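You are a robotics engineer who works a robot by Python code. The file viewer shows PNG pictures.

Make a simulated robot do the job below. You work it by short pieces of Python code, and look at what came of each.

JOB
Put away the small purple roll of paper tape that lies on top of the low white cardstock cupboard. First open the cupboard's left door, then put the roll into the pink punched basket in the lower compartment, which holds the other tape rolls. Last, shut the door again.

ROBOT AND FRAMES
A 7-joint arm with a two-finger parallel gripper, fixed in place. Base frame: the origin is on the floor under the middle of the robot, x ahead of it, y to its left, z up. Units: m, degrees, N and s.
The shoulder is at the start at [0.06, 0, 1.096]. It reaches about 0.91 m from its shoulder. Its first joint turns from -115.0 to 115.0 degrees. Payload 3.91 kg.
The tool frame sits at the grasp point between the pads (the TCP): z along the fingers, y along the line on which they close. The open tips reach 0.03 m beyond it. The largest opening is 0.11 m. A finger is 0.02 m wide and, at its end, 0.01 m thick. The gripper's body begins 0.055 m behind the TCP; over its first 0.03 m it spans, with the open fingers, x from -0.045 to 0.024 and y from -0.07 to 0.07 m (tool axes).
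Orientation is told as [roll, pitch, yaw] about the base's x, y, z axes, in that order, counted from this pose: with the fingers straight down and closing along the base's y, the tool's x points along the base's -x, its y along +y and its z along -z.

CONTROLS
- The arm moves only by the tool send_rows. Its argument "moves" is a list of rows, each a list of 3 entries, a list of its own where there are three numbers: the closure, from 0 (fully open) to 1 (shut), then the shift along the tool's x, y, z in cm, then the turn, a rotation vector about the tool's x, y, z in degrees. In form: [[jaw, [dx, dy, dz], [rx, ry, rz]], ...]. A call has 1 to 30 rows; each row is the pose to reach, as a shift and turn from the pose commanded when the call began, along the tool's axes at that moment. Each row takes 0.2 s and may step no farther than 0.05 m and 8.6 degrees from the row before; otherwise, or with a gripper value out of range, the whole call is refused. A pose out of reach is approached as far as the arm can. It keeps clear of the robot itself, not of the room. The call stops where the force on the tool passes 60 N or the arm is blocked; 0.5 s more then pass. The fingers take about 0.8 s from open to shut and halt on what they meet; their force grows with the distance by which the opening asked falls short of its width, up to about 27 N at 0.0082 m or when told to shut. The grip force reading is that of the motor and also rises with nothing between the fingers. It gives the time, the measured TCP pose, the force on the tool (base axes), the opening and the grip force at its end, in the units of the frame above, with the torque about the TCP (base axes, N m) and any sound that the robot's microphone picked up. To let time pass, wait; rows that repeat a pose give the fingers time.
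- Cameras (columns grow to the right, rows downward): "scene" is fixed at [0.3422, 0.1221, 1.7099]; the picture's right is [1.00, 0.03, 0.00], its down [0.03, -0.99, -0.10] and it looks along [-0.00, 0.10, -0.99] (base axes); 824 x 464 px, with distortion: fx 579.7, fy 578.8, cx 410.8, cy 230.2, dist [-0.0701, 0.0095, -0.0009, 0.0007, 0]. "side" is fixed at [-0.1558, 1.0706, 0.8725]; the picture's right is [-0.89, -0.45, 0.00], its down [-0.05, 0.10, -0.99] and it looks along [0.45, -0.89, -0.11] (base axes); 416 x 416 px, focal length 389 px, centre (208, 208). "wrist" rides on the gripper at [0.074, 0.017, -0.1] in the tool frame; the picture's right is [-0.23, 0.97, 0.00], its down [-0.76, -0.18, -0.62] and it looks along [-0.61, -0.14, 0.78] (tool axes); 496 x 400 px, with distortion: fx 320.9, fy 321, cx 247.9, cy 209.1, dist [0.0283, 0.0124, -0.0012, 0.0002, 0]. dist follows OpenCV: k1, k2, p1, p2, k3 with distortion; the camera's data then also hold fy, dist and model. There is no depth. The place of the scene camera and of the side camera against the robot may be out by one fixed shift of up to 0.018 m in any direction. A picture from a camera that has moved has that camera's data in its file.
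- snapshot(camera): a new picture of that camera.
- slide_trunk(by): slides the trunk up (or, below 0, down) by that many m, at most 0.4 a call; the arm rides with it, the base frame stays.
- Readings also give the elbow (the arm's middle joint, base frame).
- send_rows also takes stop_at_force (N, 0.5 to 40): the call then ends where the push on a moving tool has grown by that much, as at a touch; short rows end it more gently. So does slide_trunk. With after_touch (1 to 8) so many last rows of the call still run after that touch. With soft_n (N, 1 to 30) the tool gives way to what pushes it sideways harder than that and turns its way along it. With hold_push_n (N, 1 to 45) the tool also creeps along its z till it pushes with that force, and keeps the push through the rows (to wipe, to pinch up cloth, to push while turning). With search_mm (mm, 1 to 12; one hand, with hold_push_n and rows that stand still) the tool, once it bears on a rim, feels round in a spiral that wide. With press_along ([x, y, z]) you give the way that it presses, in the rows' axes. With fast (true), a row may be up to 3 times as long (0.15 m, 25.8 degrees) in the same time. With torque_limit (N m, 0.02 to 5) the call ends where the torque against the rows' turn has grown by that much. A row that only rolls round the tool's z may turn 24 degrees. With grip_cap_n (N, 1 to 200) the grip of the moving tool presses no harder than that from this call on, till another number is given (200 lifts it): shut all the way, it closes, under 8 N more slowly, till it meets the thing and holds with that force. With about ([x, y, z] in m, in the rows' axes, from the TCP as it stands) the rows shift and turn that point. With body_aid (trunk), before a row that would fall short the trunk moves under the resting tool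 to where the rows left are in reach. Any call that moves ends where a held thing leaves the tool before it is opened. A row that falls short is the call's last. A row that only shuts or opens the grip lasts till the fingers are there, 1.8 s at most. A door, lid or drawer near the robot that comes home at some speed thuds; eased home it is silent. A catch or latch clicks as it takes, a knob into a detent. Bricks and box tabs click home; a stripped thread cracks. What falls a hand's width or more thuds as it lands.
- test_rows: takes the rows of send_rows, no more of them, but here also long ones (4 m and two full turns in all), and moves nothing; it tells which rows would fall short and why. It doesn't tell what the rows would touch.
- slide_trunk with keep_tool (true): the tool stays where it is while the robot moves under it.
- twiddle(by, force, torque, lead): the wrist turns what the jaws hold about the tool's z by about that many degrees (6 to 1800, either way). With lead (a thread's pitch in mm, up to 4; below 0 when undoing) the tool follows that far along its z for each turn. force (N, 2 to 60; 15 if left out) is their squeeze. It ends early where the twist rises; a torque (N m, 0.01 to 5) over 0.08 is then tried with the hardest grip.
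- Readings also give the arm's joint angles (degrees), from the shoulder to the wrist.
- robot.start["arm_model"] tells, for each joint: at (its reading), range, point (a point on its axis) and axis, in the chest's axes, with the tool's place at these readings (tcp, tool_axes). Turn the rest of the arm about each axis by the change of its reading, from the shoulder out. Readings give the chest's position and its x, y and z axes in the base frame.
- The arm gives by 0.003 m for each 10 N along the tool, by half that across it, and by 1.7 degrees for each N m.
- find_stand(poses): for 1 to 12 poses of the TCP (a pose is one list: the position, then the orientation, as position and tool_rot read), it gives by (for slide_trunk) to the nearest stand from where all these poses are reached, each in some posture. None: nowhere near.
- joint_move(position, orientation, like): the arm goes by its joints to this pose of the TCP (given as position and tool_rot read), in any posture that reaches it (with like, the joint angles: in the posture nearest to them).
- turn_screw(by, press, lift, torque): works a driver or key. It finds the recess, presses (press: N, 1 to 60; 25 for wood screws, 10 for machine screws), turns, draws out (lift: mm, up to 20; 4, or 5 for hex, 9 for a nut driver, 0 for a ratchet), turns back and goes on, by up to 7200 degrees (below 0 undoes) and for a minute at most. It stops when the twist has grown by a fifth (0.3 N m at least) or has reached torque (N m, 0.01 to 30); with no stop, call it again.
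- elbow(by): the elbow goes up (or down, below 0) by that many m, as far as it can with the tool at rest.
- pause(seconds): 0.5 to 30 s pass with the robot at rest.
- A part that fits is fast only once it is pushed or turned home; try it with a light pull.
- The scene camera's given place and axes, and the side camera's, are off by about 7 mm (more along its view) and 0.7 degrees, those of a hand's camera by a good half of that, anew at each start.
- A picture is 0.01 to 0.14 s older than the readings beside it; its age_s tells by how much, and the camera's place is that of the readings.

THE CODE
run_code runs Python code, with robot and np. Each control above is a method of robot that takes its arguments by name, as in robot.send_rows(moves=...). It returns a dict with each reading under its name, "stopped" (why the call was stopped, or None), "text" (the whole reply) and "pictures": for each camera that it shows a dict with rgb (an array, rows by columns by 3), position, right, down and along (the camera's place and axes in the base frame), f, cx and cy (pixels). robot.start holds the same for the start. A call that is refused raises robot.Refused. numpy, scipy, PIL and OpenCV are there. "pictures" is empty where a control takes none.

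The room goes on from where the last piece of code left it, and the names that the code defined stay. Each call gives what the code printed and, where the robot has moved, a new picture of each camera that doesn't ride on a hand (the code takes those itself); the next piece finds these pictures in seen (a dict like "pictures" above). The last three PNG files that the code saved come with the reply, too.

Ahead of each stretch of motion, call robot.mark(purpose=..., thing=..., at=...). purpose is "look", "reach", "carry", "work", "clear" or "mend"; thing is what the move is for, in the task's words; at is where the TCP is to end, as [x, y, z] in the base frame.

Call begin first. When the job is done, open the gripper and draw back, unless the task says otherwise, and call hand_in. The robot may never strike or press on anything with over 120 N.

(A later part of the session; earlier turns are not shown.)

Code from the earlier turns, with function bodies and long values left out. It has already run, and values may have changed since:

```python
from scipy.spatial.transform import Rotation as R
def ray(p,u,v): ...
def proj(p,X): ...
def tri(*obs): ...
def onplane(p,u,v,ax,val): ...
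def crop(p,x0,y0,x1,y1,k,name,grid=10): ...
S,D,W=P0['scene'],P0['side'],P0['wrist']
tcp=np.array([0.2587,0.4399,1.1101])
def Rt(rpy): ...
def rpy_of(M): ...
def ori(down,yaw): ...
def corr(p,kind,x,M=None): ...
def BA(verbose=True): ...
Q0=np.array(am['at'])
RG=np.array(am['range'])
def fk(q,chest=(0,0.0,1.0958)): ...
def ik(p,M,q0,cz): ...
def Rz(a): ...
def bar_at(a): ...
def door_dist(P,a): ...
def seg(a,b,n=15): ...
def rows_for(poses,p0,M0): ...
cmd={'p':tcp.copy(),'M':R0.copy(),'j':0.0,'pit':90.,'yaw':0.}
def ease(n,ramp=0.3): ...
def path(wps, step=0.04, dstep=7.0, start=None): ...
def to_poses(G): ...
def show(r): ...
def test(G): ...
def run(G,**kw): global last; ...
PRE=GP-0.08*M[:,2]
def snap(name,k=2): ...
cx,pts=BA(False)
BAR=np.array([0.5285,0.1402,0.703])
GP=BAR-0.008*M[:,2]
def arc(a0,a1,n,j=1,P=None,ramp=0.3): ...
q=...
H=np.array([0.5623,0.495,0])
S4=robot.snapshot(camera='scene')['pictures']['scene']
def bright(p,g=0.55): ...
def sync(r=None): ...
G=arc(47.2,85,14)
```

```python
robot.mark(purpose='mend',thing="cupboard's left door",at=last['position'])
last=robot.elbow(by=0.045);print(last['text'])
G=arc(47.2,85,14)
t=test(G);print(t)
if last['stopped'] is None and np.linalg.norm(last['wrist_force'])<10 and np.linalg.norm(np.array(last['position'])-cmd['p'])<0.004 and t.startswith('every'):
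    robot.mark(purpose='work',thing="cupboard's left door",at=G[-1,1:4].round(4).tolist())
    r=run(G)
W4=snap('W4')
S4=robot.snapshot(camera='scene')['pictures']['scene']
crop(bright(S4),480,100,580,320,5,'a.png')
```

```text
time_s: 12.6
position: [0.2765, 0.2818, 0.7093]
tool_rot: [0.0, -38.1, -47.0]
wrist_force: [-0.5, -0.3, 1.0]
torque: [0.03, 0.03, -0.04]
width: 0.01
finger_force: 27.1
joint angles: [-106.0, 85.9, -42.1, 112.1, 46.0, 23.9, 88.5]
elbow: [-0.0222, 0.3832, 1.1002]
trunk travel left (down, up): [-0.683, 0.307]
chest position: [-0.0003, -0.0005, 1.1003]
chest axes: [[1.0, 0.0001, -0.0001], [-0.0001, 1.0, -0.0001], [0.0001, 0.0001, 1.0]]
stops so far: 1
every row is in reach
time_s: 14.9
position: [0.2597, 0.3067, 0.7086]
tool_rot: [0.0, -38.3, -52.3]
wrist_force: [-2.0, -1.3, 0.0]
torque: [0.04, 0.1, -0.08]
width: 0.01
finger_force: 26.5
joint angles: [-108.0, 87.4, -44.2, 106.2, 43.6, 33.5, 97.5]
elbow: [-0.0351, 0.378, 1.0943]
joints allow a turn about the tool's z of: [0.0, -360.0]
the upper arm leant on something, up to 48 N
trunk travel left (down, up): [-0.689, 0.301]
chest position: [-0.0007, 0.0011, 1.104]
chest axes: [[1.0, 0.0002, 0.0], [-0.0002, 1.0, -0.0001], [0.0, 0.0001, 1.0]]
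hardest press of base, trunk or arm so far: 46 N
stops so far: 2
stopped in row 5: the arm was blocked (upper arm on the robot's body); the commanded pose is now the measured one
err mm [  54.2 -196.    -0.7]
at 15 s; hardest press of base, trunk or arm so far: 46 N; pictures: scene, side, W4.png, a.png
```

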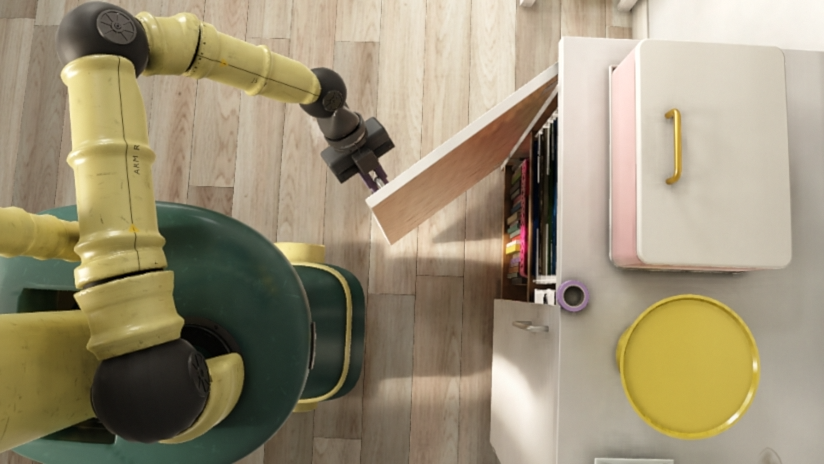

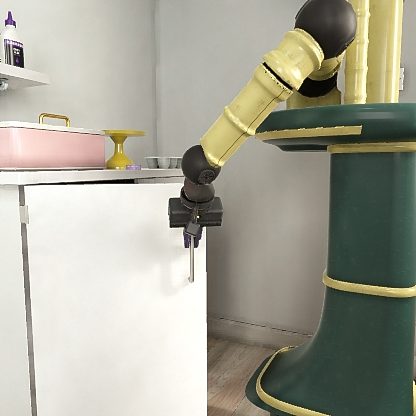

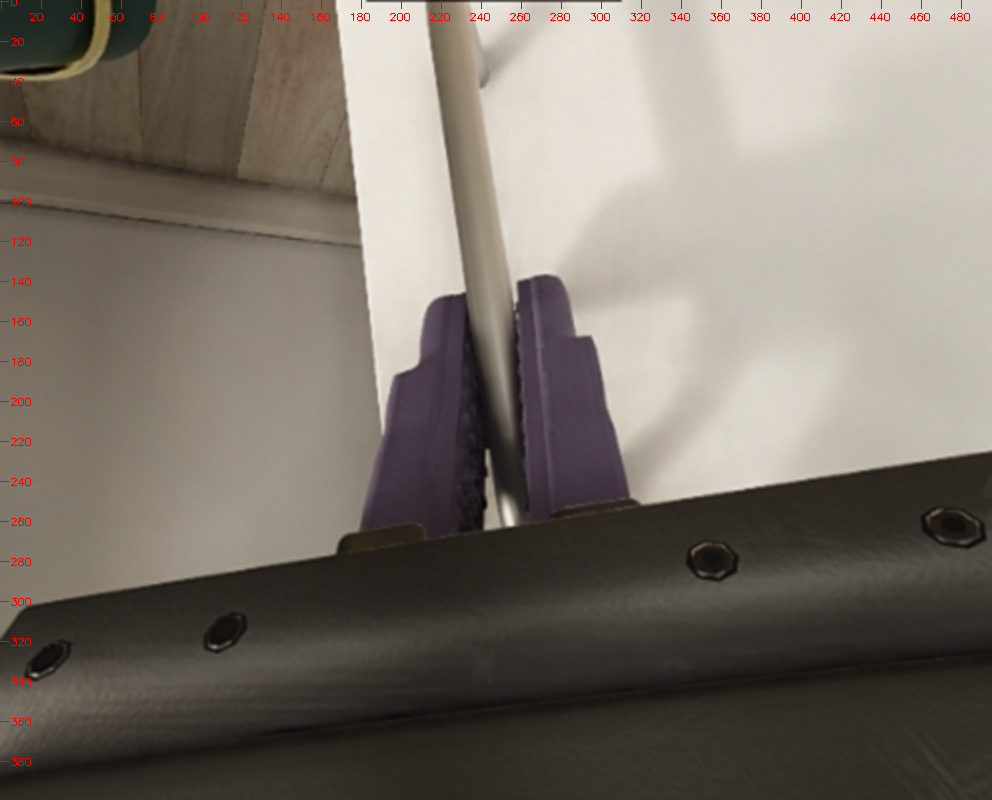

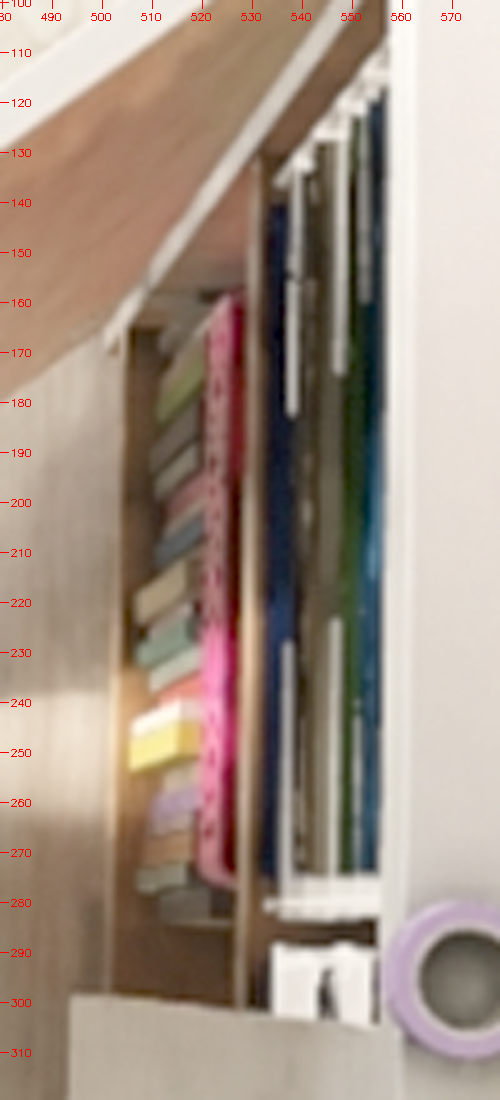

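```python
sync()
def jac(q,cz):
    p,M,_=fk(q,(0,0,cz));J=np.zeros((6,7))
    for i in range(7):
        d=np.zeros(7);d[i]=0.01
        p2,M2,_=fk(q+d,(0,0,cz));J[:3,i]=(p2-p)/0.01;J[3:,i]=R.from_matrix(M2@M.T).as_rotvec()/0.01
    return p,M,J
def dik(p,M,q,cz,w=np.ones(7)):
    q=np.array(q,float)
    for it in range(40):
        a,B,J=jac(q,cz);e=np.concatenate([p-a,R.from_matrix(M@B.T).as_rotvec()])
        if np.linalg.norm(e)<1e-5:break
        dq=w*(np.linalg.pinv(J*w)@e);dq*=min(1,4/np.abs(dq).max());q=np.clip(q+dq,RG[:,0],RG[:,1])
    return q,np.linalg.norm(e)
def sim(G,q,cz):
    out=[]
    for g in G:
        q,e=dik(g[1:4],ori(g[4],g[5]),q,cz);out.append(np.append(q,e*1000))
    return np.array(out)
st={'p':tcp,'j':0,'pit':90,'yaw':0}
Q=sim(path([(0.55,PRE,52,0)],start=st),Q0,1.0958);print(Q[-1].round(1))
Q=sim(arc(0,40,16),[-48.4, 77.7, -28.7, 118.3, -0.9, -41.6, 49.4],1.095);print(Q[-1].round(1))
qn=np.array(last['joint angles'])
np.set_printoptions(suppress=True,linewidth=160)
print(sim(arc(52.3,85,12),qn,1.104).round(1))
print('trunk up')
q=qn
for cz in np.arange(1.104,1.2,0.02):
    q,e=dik(cmd['p'],cmd['M'],q,cz);print(round(cz,3),q.round(1),sim(arc(52.3,80,8),q,cz)[:,[0,3]].T.round(0).tolist())
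crop(S4,0,150,220,400,4,'a.png',grid=20)
```

```text
[-5.380e+01  6.840e+01 -2.970e+01  1.326e+02  1.000e-01 -4.540e+01
  4.860e+01  0.000e+00]
[-100.7   83.8  -39.   119.    59.1   10.5   65.7    0. ]
[[-108.4   87.6  -44.5  105.2   43.5   34.8   98.5    0. ]
 [-108.9   88.   -45.3  103.3   43.2   37.8  100.7    0. ]
 [-109.3   88.8  -46.5   99.4   42.7   43.3  104.9    0. ]
 [-109.3   89.7  -47.9   94.1   42.2   49.8  110.     0. ]
 [-108.5   90.7  -49.    88.2   41.8   56.2  115.2    0. ]
 [-107.2   91.7  -49.9   81.8   41.6   62.4  120.4    0. ]
 [-105.2   92.9  -50.6   74.6   41.5   68.5  125.8    0. ]
 [-102.6   94.3  -51.2   66.6   41.6   74.6  131.5    0. ]
 [ -99.3   96.   -51.6   57.2   42.    80.8  137.6    0. ]
 [ -95.9   97.7  -51.9   48.1   42.3   86.1  143.2    0. ]
 [ -93.6   99.   -52.    42.2   42.6   89.3  146.6    0. ]
 [ -92.8   99.4  -52.1   40.1   42.7   90.3  147.7    0. ]]
trunk up
1.104 [-108.1   87.7  -44.3  105.8   43.5   33.8   97.8] [[-109.0, -109.0, -109.0, -108.0, -106.0, -103.0, -100.0, -99.0], [105.0, 100.0, 94.0, 86.0, 78.0, 68.0, 60.0, 57.0]]
1.124 [-107.6   90.1  -43.3  103.6   44.2   33.5   98.7] [[-108.0, -109.0, -109.0, -107.0, -105.0, -102.0, -99.0, -98.0], [102.0, 98.0, 91.0, 84.0, 75.0, 65.0, 56.0, 54.0]]
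1.144 [-107.2   92.6  -42.5  101.1   44.8   33.4   99.8] [[-108.0, -108.0, -108.0, -107.0, -105.0, -101.0, -98.0, -97.0], [100.0, 96.0, 89.0, 81.0, 72.0, 62.0, 53.0, 50.0]]
1.164 [-106.8   95.2  -41.9   98.4   45.3   33.4  101. ] [[-107.0, -108.0, -107.0, -106.0, -104.0, -100.0, -97.0, -95.0], [97.0, 93.0, 86.0, 78.0, 69.0, 58.0, 48.0, 45.0]]
1.184 [-106.4   97.8  -41.4   95.5   45.7   33.7  102.4] [[-107.0, -107.0, -107.0, -105.0, -103.0, -99.0, -95.0, -93.0], [94.0, 90.0, 83.0, 75.0, 66.0, 54.0, 43.0, 40.0]]
at 15 s; hardest press of base, trunk or arm so far: 46 N; pictures: a.png
```

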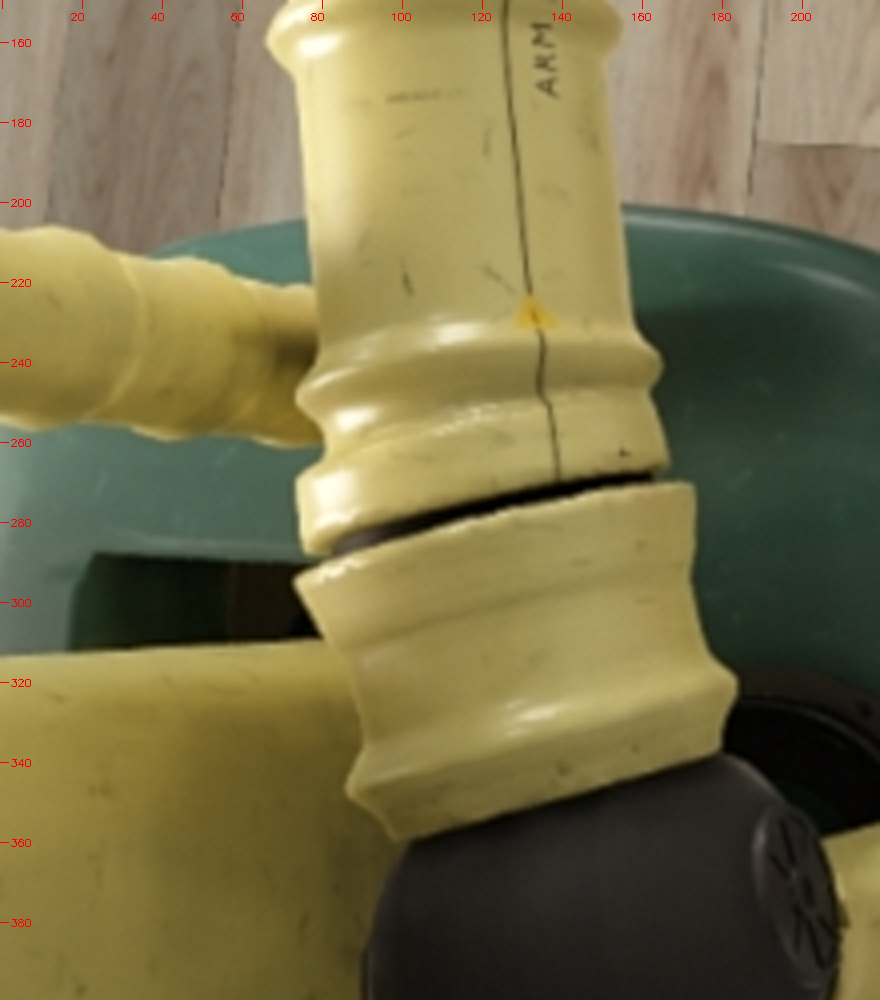

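```python
cz=1.104
qn,_=dik(cmd['p'],cmd['M'],np.array(last['joint angles']),cz)
def hp(a,pit,yaw,j=1):
    return [j,*(H+Rz(-a)@(BAR-H)-0.008*ori(pit,yaw)[:,2]),pit,yaw]
b=sim(np.array([hp(52.3,52,-52.3)]),qn,cz)[0]
print(b.round(1))
for nm,g in dict(door=hp(55.3,52,-55.3),doorfixedyaw=hp(55.3,52,-52.3),pit=hp(52.3,55,-52.3),yaw=hp(52.3,52,-55.3)).items():
    print(nm,(sim(np.array([g]),b[:7],cz)[0]-b).round(2))
for i in range(3):
    g=np.array(hp(52.3,52,-52.3));g[1+i]+=0.01;print('xyz'[i],(sim(np.array([g]),b[:7],cz)[0]-b).round(2))
```

```text
[-108.2   87.4  -44.2  105.8   43.6   33.9   97.8    0. ]
door [-0.86  0.83 -1.44 -3.71 -0.47  5.67  4.21  0.  ]
doorfixedyaw [-1.5   0.53 -0.96 -2.61 -0.72  3.24  2.32  0.  ]
pit [ 2.17 -2.37  2.04  1.75  1.63 -3.32 -3.03  0.01]
yaw [ 0.56  0.33 -0.56 -1.1   0.23  2.53  1.88  0.  ]
x [ 1.28  0.18 -0.31 -0.59 -0.25 -0.21 -0.73  0.  ]
y [-0.21  0.44 -0.78 -1.94 -0.6   1.88  1.02  0.  ]
z [-0.27 -1.2  -0.54  1.07 -0.39  0.2  -0.45  0.  ]
at 15 s; hardest press of base, trunk or arm so far: 46 N; pictures: none, as the robot has not moved
```

```python
n=15
aa=np.concatenate([[52.3,52.4],52.4+(85-52.4)*ease(n-2)])
pp=np.interp(np.arange(n),[0,1,2,3,4,5],[53.2,55.5,57.7,59.4,60.5,61])
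G=np.array([hp(a,p,-a) for a,p in zip(aa,pp)])
Q=sim(G,qn,cz)
for g,q in zip(G,Q):
    _,_,ps=fk(q[:7],(0,0,cz))
    print(g[1:].round(3),q.round(1),round(door_dist(np.vstack([seg(ps[3],ps[5]),seg(ps[1],ps[3])]),-g[5]),3))
print(test(G))
```

```text
[  0.258   0.309   0.709  53.2   -52.3  ] [-107.4   86.5  -43.5  106.5   44.2   32.5   96.6    0. ] 0.167
[  0.258   0.309   0.71   55.5   -52.4  ] [-105.7   84.7  -41.9  107.7   45.4   30.2   94.4    0. ] 0.162
[  0.257   0.311   0.71   57.7   -52.825] [-104.1   83.1  -40.4  108.5   46.5   28.5   92.7    0. ] 0.157
[  0.253   0.318   0.71   59.4   -54.135] [-103.4   82.2  -39.9  108.    47.3   29.    92.9    0. ] 0.153
[  0.245   0.332   0.71   60.5   -56.671] [-103.9   82.3  -40.6  105.7   47.6   32.4   95.8    0. ] 0.15
[  0.236   0.35    0.71   61.    -60.02 ] [-104.9   83.1  -42.   101.9   47.3   37.8  100.6    0. ] 0.149
[  0.228   0.37    0.71   61.    -63.492] [-105.6   84.4  -43.6   97.3   46.8   43.5  106.1    0. ] 0.149
[  0.221   0.391   0.71   61.    -66.964] [-105.6   85.6  -45.    92.2   46.3   49.   111.5    0. ] 0.149
[  0.215   0.412   0.71   61.    -70.436] [-105.1   86.8  -46.1   86.8   45.9   54.3  116.9    0. ] 0.149
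[  0.211   0.433   0.71   61.    -73.908] [-104.    88.1  -47.    80.8   45.6   59.5  122.3    0. ] 0.149
[  0.208   0.454   0.71   61.    -77.38 ] [-102.5   89.5  -47.8   74.3   45.5   64.6  127.8    0. ] 0.148
[  0.206   0.475   0.71   61.    -80.729] [-100.5   91.   -48.5   67.2   45.5   69.5  133.2    0. ] 0.143
[  0.206   0.491   0.71   61.    -83.265] [-98.6  92.3 -48.9  61.3  45.6  73.2 137.6   0. ] 0.138
[  0.206   0.499   0.71   61.    -84.575] [-97.5  93.  -49.1  57.9  45.7  75.2 139.9   0. ] 0.135
[  0.206   0.502   0.71   61.    -85.   ] [-97.1  93.3 -49.2  56.8  45.7  75.9 140.7   0. ] 0.134
every row is in reach
at 15 s; hardest press of base, trunk or arm so far: 46 N; pictures: scene, side
```

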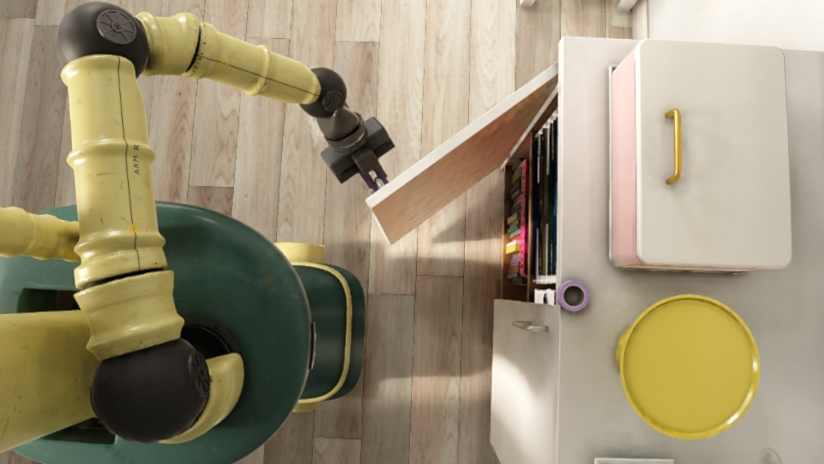

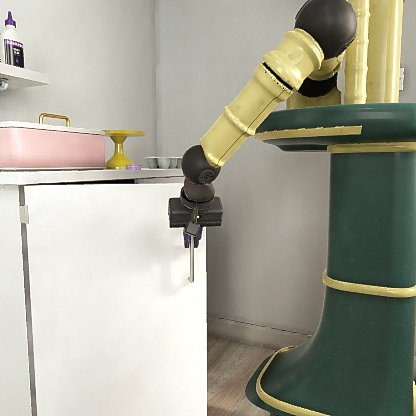

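```python
d=cmd['p'][:2]-H[:2];d0=(GP-H)[:2];a0=np.degrees(np.arctan2(d0[1],d0[0])-np.arctan2(d[1],d[0]));print(a0,np.linalg.norm(d))
G=np.array([hp(a0,p,-52.3) for p in (53,55.5,58,60)])
robot.mark(purpose='mend',thing="cupboard's left door",at=G[-1,1:4].round(4).tolist())
r=run(G,grip_cap_n=14)
W4=snap('W4')
```

```text
51.87809010177884 0.3564037738296272
time_s: 16.0
position: [0.2604, 0.3054, 0.7095]
tool_rot: [0.0, -30.3, -52.0]
wrist_force: [1.8, 1.5, -0.3]
torque: [-0.12, -0.05, -0.01]
width: 0.01
finger_force: 13.4
joint angles: [-100.0, 79.8, -36.2, 110.9, 43.1, 22.6, 92.7]
elbow: [0.0148, 0.3854, 1.1427]
joints allow a turn about the tool's z of: [50.0, -360.0]
the upper arm leant on something, up to 33 N
trunk travel left (down, up): [-0.689, 0.301]
chest position: [-0.0004, 0.0013, 1.1035]
chest axes: [[1.0, 0.0002, -0.0002], [-0.0002, 1.0, -0.0003], [0.0002, 0.0003, 1.0]]
hardest press of base, trunk or arm so far: 46 N
stops so far: 2
err mm [ 0.5 -0.3 -0.4]
at 16 s; hardest press of base, trunk or arm so far: 46 N; pictures: scene, side, W4.png
```

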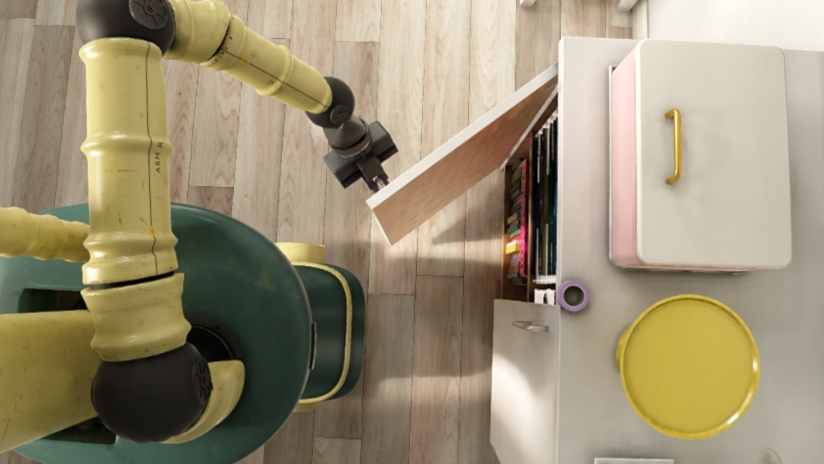

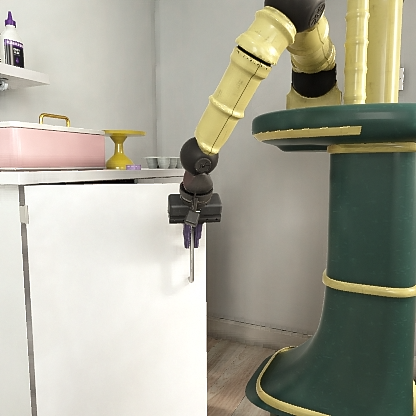

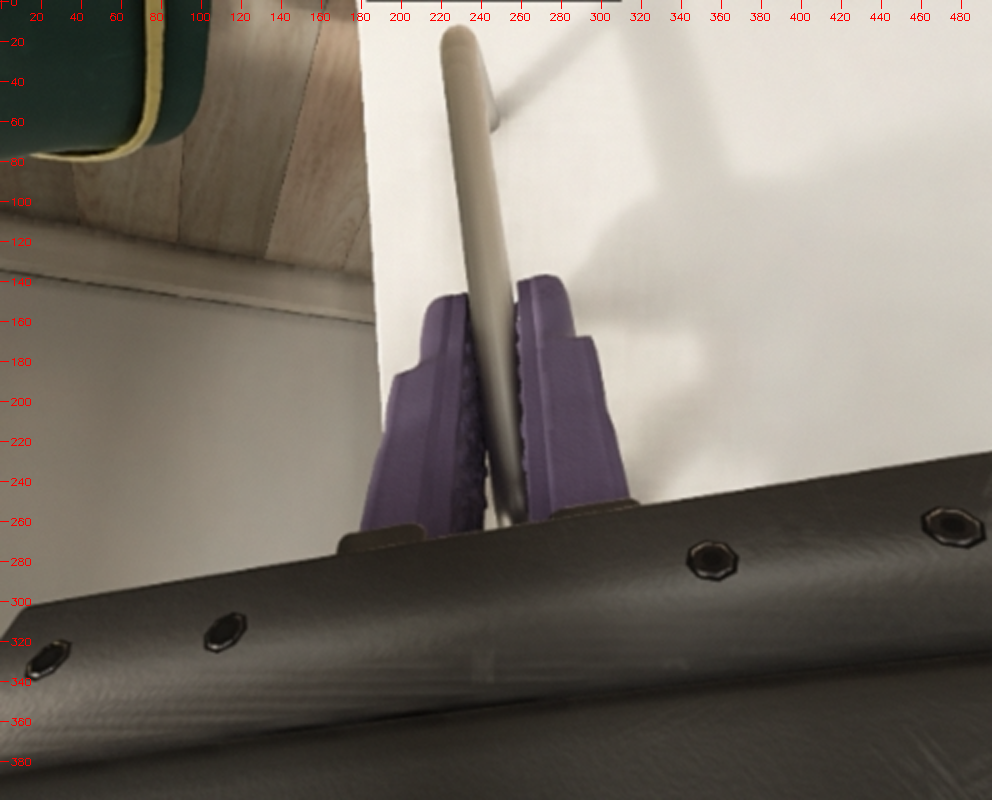

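```python
cz=1.1035
qn,_=dik(cmd['p'],cmd['M'],np.array(last['joint angles']),cz)
def swivel(q,p,M,cz,dz):
    q=q.copy();z0=fk(q,(0,0,cz))[2][3][2];zp=z0
    for i in range(600):
        _,_,J=jac(q,cz);nv=np.linalg.svd(J)[2][-1]
        if (fk(q+nv*.1,(0,0,cz))[2][3][2]-fk(q,(0,0,cz))[2][3][2])*dz<0: nv=-nv
        q,_=dik(p,M,q+nv,cz);z=fk(q,(0,0,cz))[2][3][2]
        if abs(z-z0)>=abs(dz) or (z-zp)*dz<=0:break
        zp=z
    return q
Gp=np.array([hp(a,60,-a) for a in a0+(85-a0)*ease(13)])
e=Gp[-1];st={'p':e[1:4],'j':0.68,'pit':60,'yaw':-85}
Gw=path([(0.68,e[1:4]-0.06*ori(60,-85)[:,2],62,-83),(0.5,[0.215,0.53,0.90],72,-60),(0.3,[0.40,0.28,0.94],78,0)],start=st)
for dz in (0,0.02,0.04,0.06):
    q=qn if dz==0 else swivel(qn,cmd['p'],cmd['M'],cz,dz)
    Q=sim(np.vstack([Gp,Gw]),q,cz)
    print(dz,q.round(0),'\n J1',Q[:,0].round(0),'\n at85',Q[12].round(0),'\n end',Q[-1].round(0),'maxstep',np.abs(np.diff(Q,axis=0)).max(0).round(0))
```

```text
0 [-100.   80.  -36.  111.   43.   23.   93.] 
 J1 [-100. -101. -103. -104. -105. -105. -104. -103. -102. -100.  -98.  -96.  -96.  -96.  -96.  -96.  -96.  -97. -100. -102. -103. -103. -103. -103. -102. -100.
  -96.  -92.  -86.  -80.  -74.  -69.  -66.  -64.  -63.] 
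 at85 [-96.  93. -47.  55.  43.  76. 142.   0.] 
 end [-63.  36. -26. 122.  23.  17.  21.   0.] maxstep [ 6.  6.  3.  7.  1.  6. 10.  0.]
0.02 [-94.  76. -29. 111.  23.  19. 111.] 
 J1 [-95. -95. -96. -98. -98. -98. -98. -97. -96. -95. -93. -92. -92. -92. -92. -92. -92. -93. -95. -97. -97. -98. -97. -96. -95. -92. -88. -83. -78. -71. -66.
 -61. -58. -57. -56.] 
 at85 [-92.  90. -36.  55.  30.  73. 148.   0.] 
 end [-56.  34. -16. 122.   3.  16.  41.   0.] maxstep [6. 6. 3. 7. 2. 6. 9. 0.]
0.04 [-87.  73. -20. 111. -12.  18. 142.] 
 J1 [-87. -87. -87. -87. -86. -86. -86. -85. -85. -84. -84. -83. -83. -83. -83. -83. -83. -84. -85. -85. -85. -84. -83. -81. -79. -76. -71. -67. -62. -56. -51.
 -47. -45. -43. -43.] 
 at85 [-83.  85. -13.  55.   5.  69. 160.   0.] 
 end [-43.  33.   1. 122. -29.  18.  70.   0.] maxstep [5. 6. 1. 7. 3. 6. 7. 0.]
0.06 [-77.  71.  -7. 111. -46.  24. 172.] 
 J1 [-77. -76. -75. -74. -74. -73. -73. -73. -73. -73. -74. -74. -74. -74. -74. -74. -75. -75. -74. -73. -72. -71. -70. -67. -64. -60. -55. -50. -45. -40. -36.
 -32. -30. -29. -28.] 
 at85 [-74.  85.   7.  55. -17.  70. 172.   0.] 
 end [-28.  35.  19. 122. -52.  24.  91.   0.] maxstep [5. 6. 3. 7. 3. 5. 6. 0.]
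at 16 s; hardest press of base, trunk or arm so far: 46 N; pictures: none, as the robot has not moved
```

```python
robot.mark(purpose='mend',thing="cupboard's left door",at=last['position'])
last=robot.elbow(by=0.03);print(last['text'])
qn,_=dik(cmd['p'],cmd['M'],np.array(last['joint angles']),last['chest position'][2])
Q=sim(np.vstack([Gp,Gw]),qn,last['chest position'][2]);print(Q[:,0].round(0),Q[:,6].round(0))
```

```text
time_s: 17.1
position: [0.2604, 0.3053, 0.7095]
tool_rot: [0.0, -30.3, -52.1]
wrist_force: [2.0, 1.1, 0.3]
torque: [-0.09, -0.12, -0.01]
width: 0.0099
finger_force: 13.1
joint angles: [-93.0, 76.0, -27.3, 110.6, 15.1, 17.8, 117.5]
elbow: [0.056, 0.3853, 1.1666]
trunk travel left (down, up): [-0.689, 0.301]
chest position: [-0.0006, 0.0013, 1.1052]
chest axes: [[1.0, 0.0002, -0.0004], [-0.0002, 1.0, -0.0002], [0.0004, 0.0002, 1.0]]
hardest press of base, trunk or arm so far: 46 N
stops so far: 2
[-93. -93. -94. -95. -96. -96. -96. -95. -94. -93. -91. -91. -90. -90. -90. -90. -90. -92. -93. -94. -95. -95. -95. -93. -92. -89. -85. -80. -74. -68. -63.
 -58. -55. -54. -53.] [118. 119. 121. 124. 127. 130. 133. 137. 141. 145. 148. 150. 150. 150. 151. 151. 150. 148. 143. 137. 131. 125. 118. 111. 104.  95.  87.  79.  71.  63.  57.
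  53.  50.  48.  48.]
at 17 s; hardest press of base, trunk or arm so far: 46 N; pictures: scene, side
```

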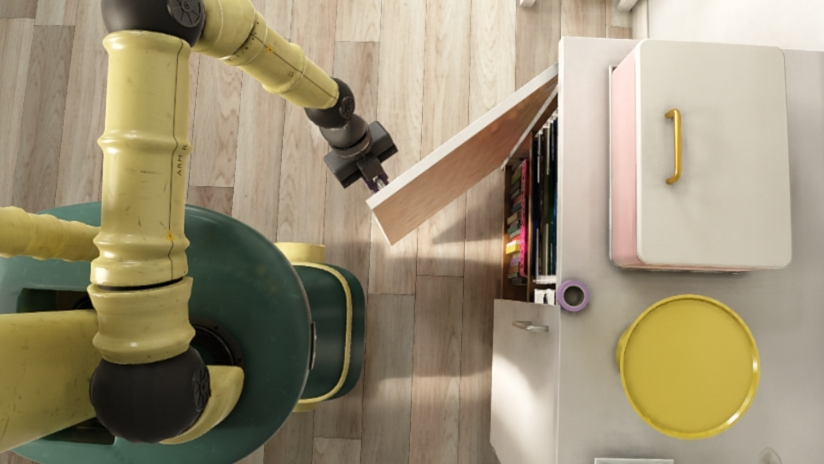

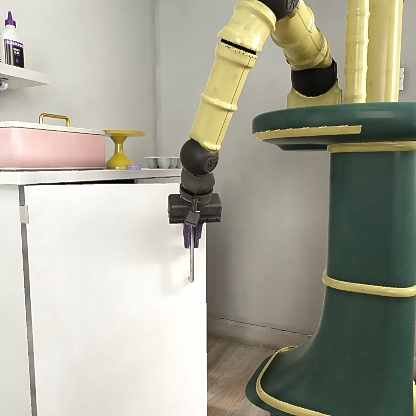

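```python
G=np.array([hp(a,60,-a) for a in a0+0.2+(88-a0-0.2)*ease(14)])
def check(G,a=88,cz=None,q=None,pr=True):
    cz=cz or last['chest position'][2]
    q=np.array(last['joint angles']) if q is None else q
    Q=sim(G,q,cz)
    if pr: print('J1 min',Q[:,0].min().round(0),'max err',Q[:,7].max().round(1),'end',Q[-1].round(0),'maxstep',np.abs(np.diff(Q,axis=0)).max(0).round(0))
    return Q
Q=check(G);t=test(G);print(t)
if Q[:,0].min()>-99 and t.startswith('every'):
    robot.mark(purpose='work',thing="cupboard's left door",at=G[-1,1:4].round(4).tolist())
    r=run(G)
    W5=snap('W5')
    S5=robot.snapshot(camera='scene')['pictures']['scene']
    crop(bright(S5),480,100,580,320,5,'a.png')
```

```text
J1 min -96.0 max err 0.0 end [-88.  92. -31.  45.  26.  77. 155.   0.] maxstep [2. 2. 1. 8. 1. 6. 4. 0.]
every row is in reach
time_s: 20.2
position: [0.2047, 0.5184, 0.7098]
tool_rot: [0.0, -30.2, -87.7]
wrist_force: [-2.0, 0.7, -0.1]
torque: [-0.11, -0.02, -0.05]
width: 0.0099
finger_force: 13.4
joint angles: [-88.5, 91.3, -31.5, 46.8, 26.1, 76.8, 154.1]
elbow: [0.0892, 0.3853, 1.0629]
joints allow a turn about the tool's z of: [20.0, -360.0]
trunk travel left (down, up): [-0.689, 0.301]
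chest position: [-0.0009, 0.0007, 1.1053]
chest axes: [[1.0, 0.0003, 0.0001], [-0.0003, 1.0, -0.0002], [-0.0001, 0.0002, 1.0]]
hardest press of base, trunk or arm so far: 46 N
stops so far: 2
err mm [-1.7 -2.  -0.1]
at 20 s; hardest press of base, trunk or arm so far: 46 N; pictures: scene, side, W5.png, a.png
```

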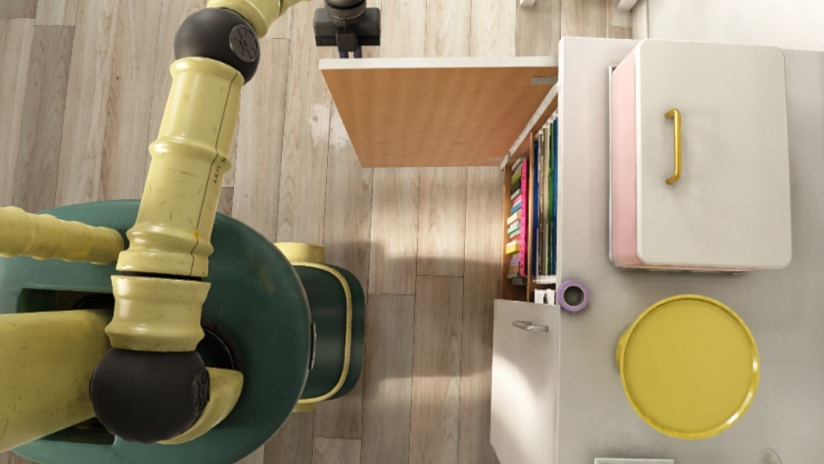

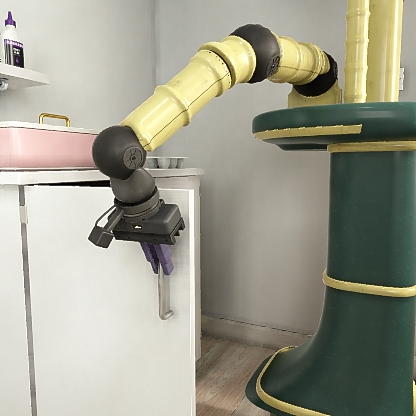

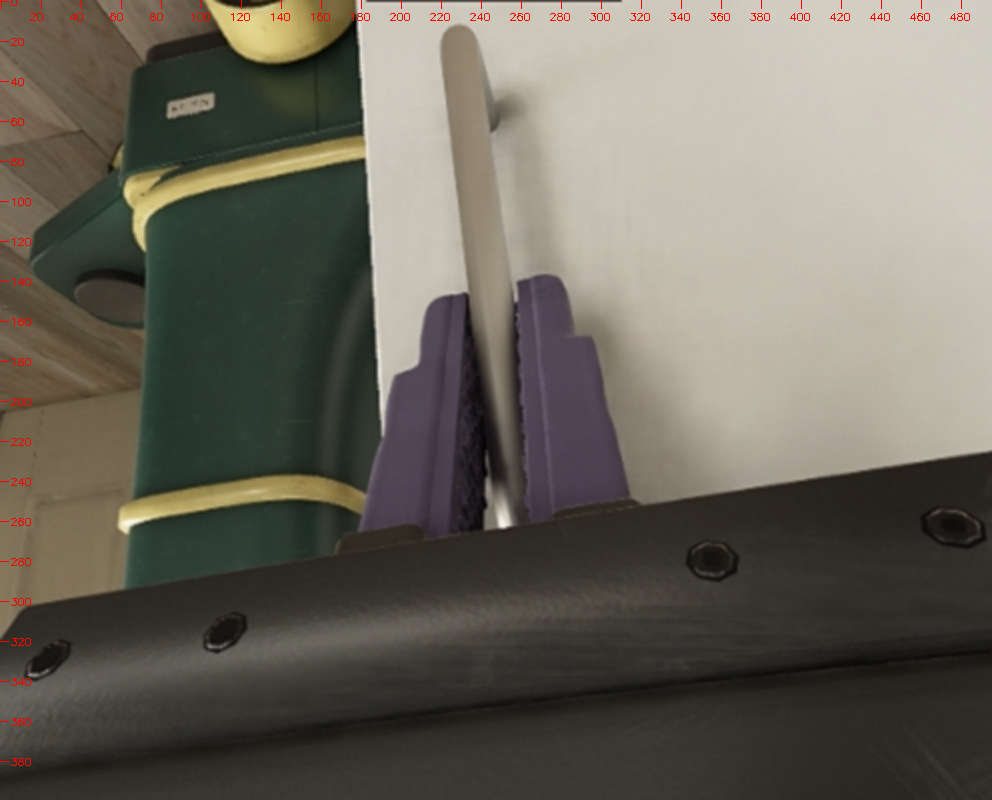

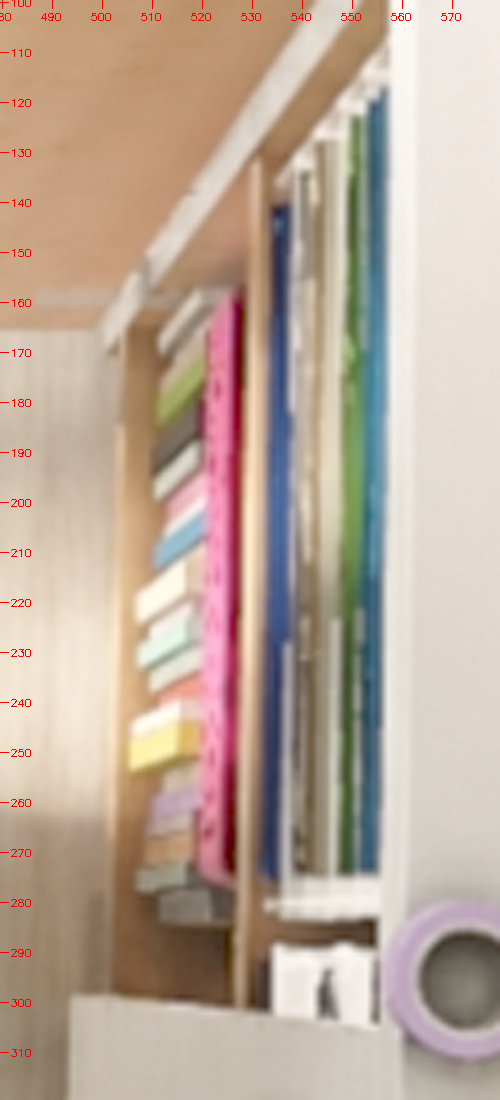

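```python
Sc=corr(S5,'scene',cx);Dc=corr(D,'side',cx)
for x in (0.585,0.595,0.605,0.62):
    print(x,'floor',onplane(Sc,503,230,0,x),'cardbot',onplane(Sc,506,252,0,x),'cardtop',onplane(Sc,515,249,0,x),'bask bot',onplane(Sc,520,230,0,x),'rim',onplane(Sc,525.5,230,0,x),'shelf',onplane(Sc,528,230,0,x),onplane(Sc,531,230,0,x))
    print('   ends',onplane(Sc,526,159,0,x),onplane(Sc,525,277,0,x),'side',onplane(Sc,530.5,131,0,x),onplane(Sc,505,164,0,x))
print('door top',onplane(Sc,319.5,60,2,.828),onplane(Sc,319.5,69.5,2,.828),onplane(Sc,555,57,2,.828),onplane(Sc,555,66,2,.828))
crop(S5,495,225,555,310,12,'a.png');crop(S5,490,115,560,200,12,'b.png')
```

```text
0.585 floor [0.585  0.2911 0.0863] cardbot [0.585  0.2248 0.1465] cardtop [0.585  0.2235 0.284 ] bask bot [0.585  0.2646 0.3467] rim [0.585  0.2578 0.4142] shelf [0.585  0.2549 0.4427] [0.585  0.2516 0.4753]
   ends [0.585  0.4233 0.4081] [0.585  0.1513 0.4176] side [0.585  0.4763 0.4562] [0.585  0.4786 0.1005]
0.595 floor [0.595  0.298  0.0222] cardbot [0.595  0.229  0.0847] cardtop [0.595  0.2277 0.2276] bask bot [0.595  0.2705 0.2928] rim [0.595  0.2633 0.3629] shelf [0.595  0.2603 0.3925] [0.595  0.2569 0.4264]
   ends [0.595  0.4353 0.3566] [0.595  0.1527 0.3664] side [0.595  0.4905 0.4066] [0.595  0.4929 0.0369]
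0.605 floor [ 0.605   0.3049 -0.042 ] cardbot [0.605  0.2333 0.0229] cardtop [0.605  0.2319 0.1712] bask bot [0.605  0.2763 0.2389] rim [0.605  0.2689 0.3116] shelf [0.605  0.2658 0.3424] [0.605  0.2622 0.3776]
   ends [0.605  0.4474 0.3051] [0.605  0.1541 0.3153] side [0.605  0.5046 0.3569] [ 0.605   0.5071 -0.0267]
0.62 floor [ 0.62    0.3152 -0.1382] cardbot [ 0.62    0.2397 -0.0698] cardtop [0.62   0.2383 0.0867] bask bot [0.62   0.2851 0.158 ] rim [0.62   0.2773 0.2347] shelf [0.62   0.274  0.2672] [0.62   0.2702 0.3043]
   ends [0.62   0.4655 0.2278] [0.62   0.1561 0.2386] side [0.62   0.5259 0.2825] [ 0.62    0.5285 -0.1221]
door top [0.1713 0.4752 0.828 ] [0.1722 0.4593 0.828 ] [0.5485 0.4941 0.828 ] [0.5485 0.4789 0.828 ]
at 20 s; hardest press of base, trunk or arm so far: 46 N; pictures: a.png, b.png
```

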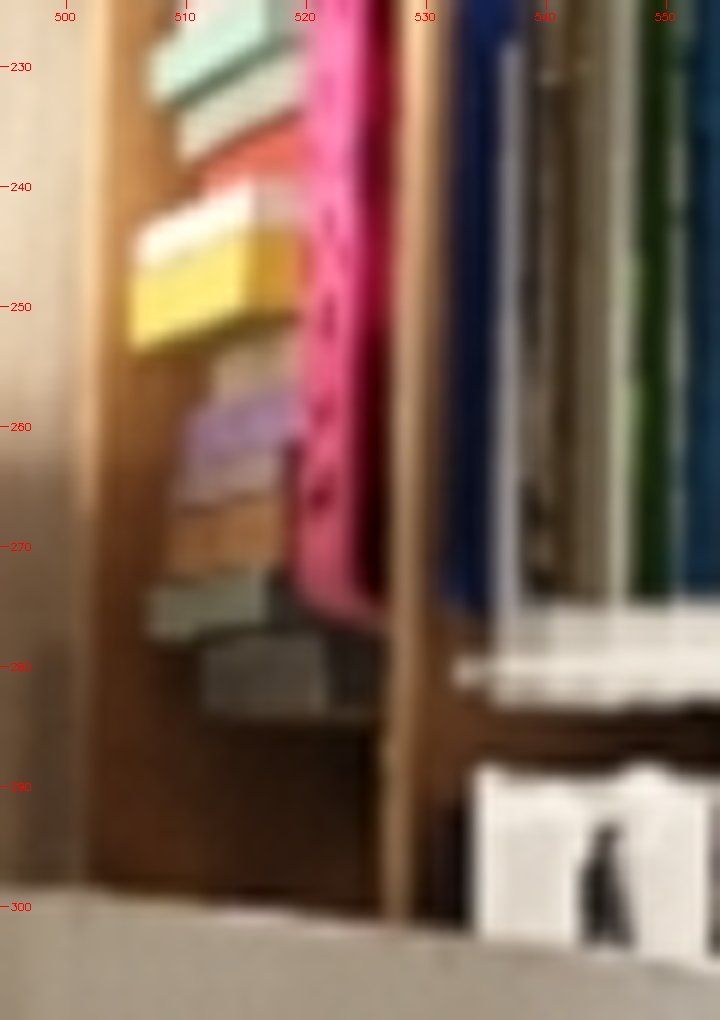

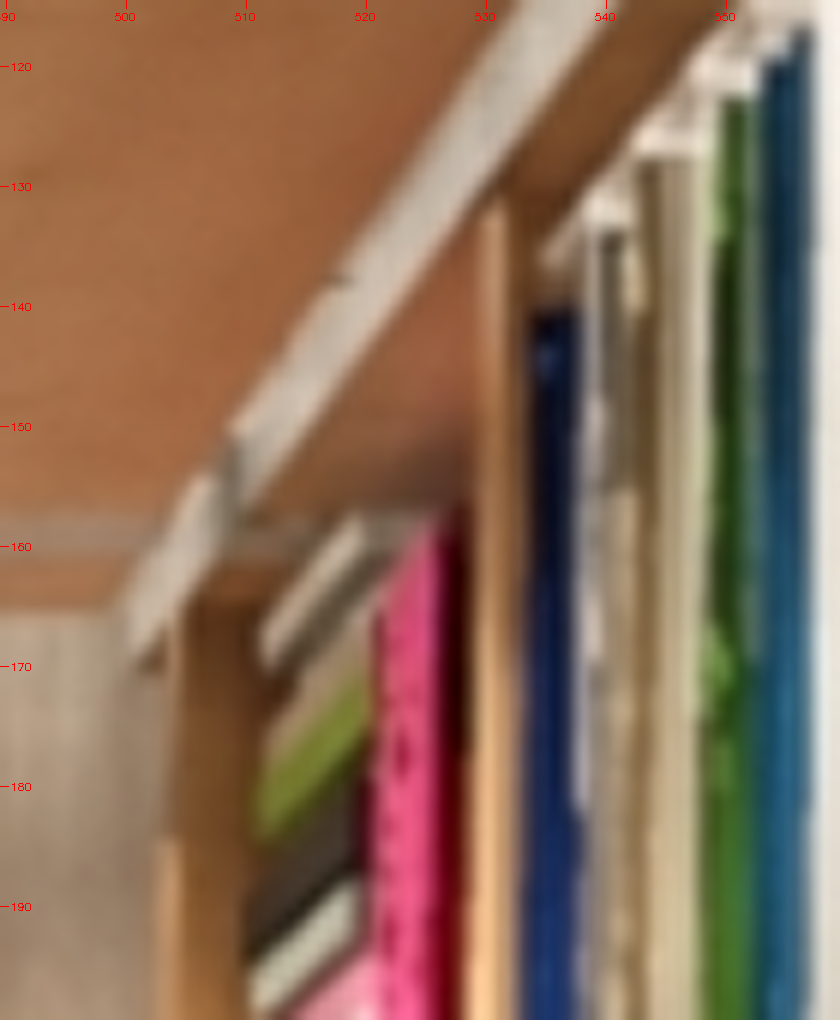

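```python
def box(lo,hi,n=4):
    g=np.meshgrid(*[np.linspace(a,b,max(2,int(np.ceil((b-a)/0.012))+1)) for a,b in zip(lo,hi)]);return np.stack([x.ravel() for x in g],1)
def hand_pts(j):
    w=max(0.11*(1-j),0.01)/2
    f=np.vstack([box([-.01,w,-.055],[.01,w+.013,.03]),box([-.01,-w-.013,-.055],[.01,-w,.03])])
    b=np.vstack([box([-.026,-.062,-.11],[.026,.062,-.055]),box([-.045,-.018,-.10],[0,.018,-.055])])
    c=box([.055,-.003,-.13],[.1,.04,-.088])
    return f,b,c
def bdist(P,lo,hi):
    return np.linalg.norm(np.maximum(0,np.maximum(np.array(lo)-P,P-np.array(hi))),axis=1).min()
def clear(G,Q,fn,cz=None):
    cz=cz or last['chest position'][2];out=[]
    for g,q in zip(G,Q):
        M=ori(g[4],g[5]);ps=fk(q[:7],(0,0,cz))[2]
        out.append([fn(g[1:4]+P@M.T) for P in hand_pts(g[0])]+[fn(seg(ps[5],g[1:4]-0.135*M[:,2]))-0.042,fn(np.vstack([seg(ps[4],ps[5]),seg(ps[3],ps[4])]))-0.042,fn(seg(ps[1],ps[3]))-0.052])
    return np.array(out)
HOLD88=np.array(last['position']);e=cmd['p'].copy()
st={'p':e,'j':0.7,'pit':60,'yaw':-88}
Gw=path([(0.68,e-0.06*ori(60,-88)[:,2],61,-87),(0.6,[0.215,0.535,0.875],68,-66),(0.5,[0.245,0.44,0.905],72,-40),(0.35,[0.31,0.32,0.905],72,-12)],step=0.042,dstep=8,start=st)
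G=np.vstack([[0.7,*e,60,-88],Gw]);Q=check(G);print(len(G),test(G))
C=clear(G,Q,lambda P:door_dist(P,87.7));print(C.T.round(3))
```

```text
J1 min -96.0 max err 0.0 end [-81.  40. -26. 128.  -4.  10.  78.   0.] maxstep [ 4.  8.  1. 11.  4.  9.  8.  0.]
17 every row is in reach
[[0.016 0.019 0.027 0.04  0.045 0.04  0.032 0.03  0.031 0.038 0.043 0.045 0.06  0.08  0.095 0.104 0.107]
 [0.028 0.031 0.039 0.052 0.058 0.074 0.096 0.109 0.112 0.114 0.119 0.119 0.119 0.125 0.133 0.138 0.141]
 [0.131 0.134 0.142 0.155 0.16  0.159 0.164 0.168 0.16  0.149 0.138 0.129 0.128 0.131 0.14  0.146 0.149]
 [0.065 0.068 0.076 0.092 0.106 0.123 0.143 0.156 0.158 0.159 0.161 0.163 0.17  0.182 0.193 0.199 0.202]
 [0.098 0.101 0.11  0.128 0.158 0.188 0.211 0.225 0.227 0.227 0.228 0.228 0.233 0.241 0.25  0.255 0.257]
 [0.203 0.203 0.202 0.204 0.235 0.288 0.337 0.371 0.401 0.428 0.447 0.457 0.465 0.471 0.474 0.475 0.476]]
at 20 s; hardest press of base, trunk or arm so far: 46 N; pictures: scene, side
```

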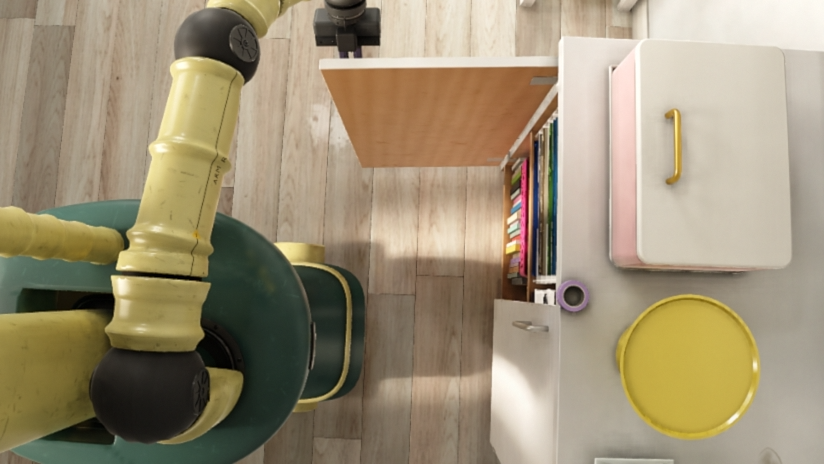

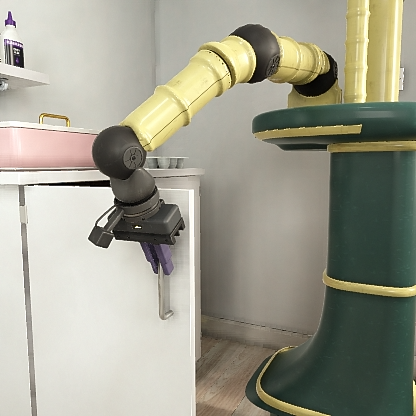

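```python
robot.mark(purpose='clear',thing="cupboard's left door",at=G[-1,1:4].round(4).tolist())
r=run(G)
W6=snap('W6')
crop(bright(W6,0.7),110,0,400,220,4,'a.png')
```

```text
time_s: 24.6
position: [0.3107, 0.3179, 0.9051]
tool_rot: [-0.1, -17.7, -11.7]
wrist_force: [0.0, -0.1, -0.3]
torque: [0.02, 0.05, 0.0]
width: 0.071
finger_force: 0.1
joint angles: [-80.4, 40.3, -25.4, 127.9, -5.4, 9.5, 78.3]
elbow: [0.118, 0.2681, 1.3817]
joints allow a turn about the tool's z of: [170.0, -320.0]
trunk travel left (down, up): [-0.689, 0.301]
chest position: [-0.0012, 0.0007, 1.1052]
chest axes: [[1.0, 0.0014, 0.0001], [-0.0014, 1.0, -0.0002], [-0.0001, 0.0002, 1.0]]
hardest press of base, trunk or arm so far: 46 N
stops so far: 2
err mm [ 0.7 -2.1  0.1]
at 25 s; hardest press of base, trunk or arm so far: 46 N; pictures: scene, side, W6.png, a.png
```

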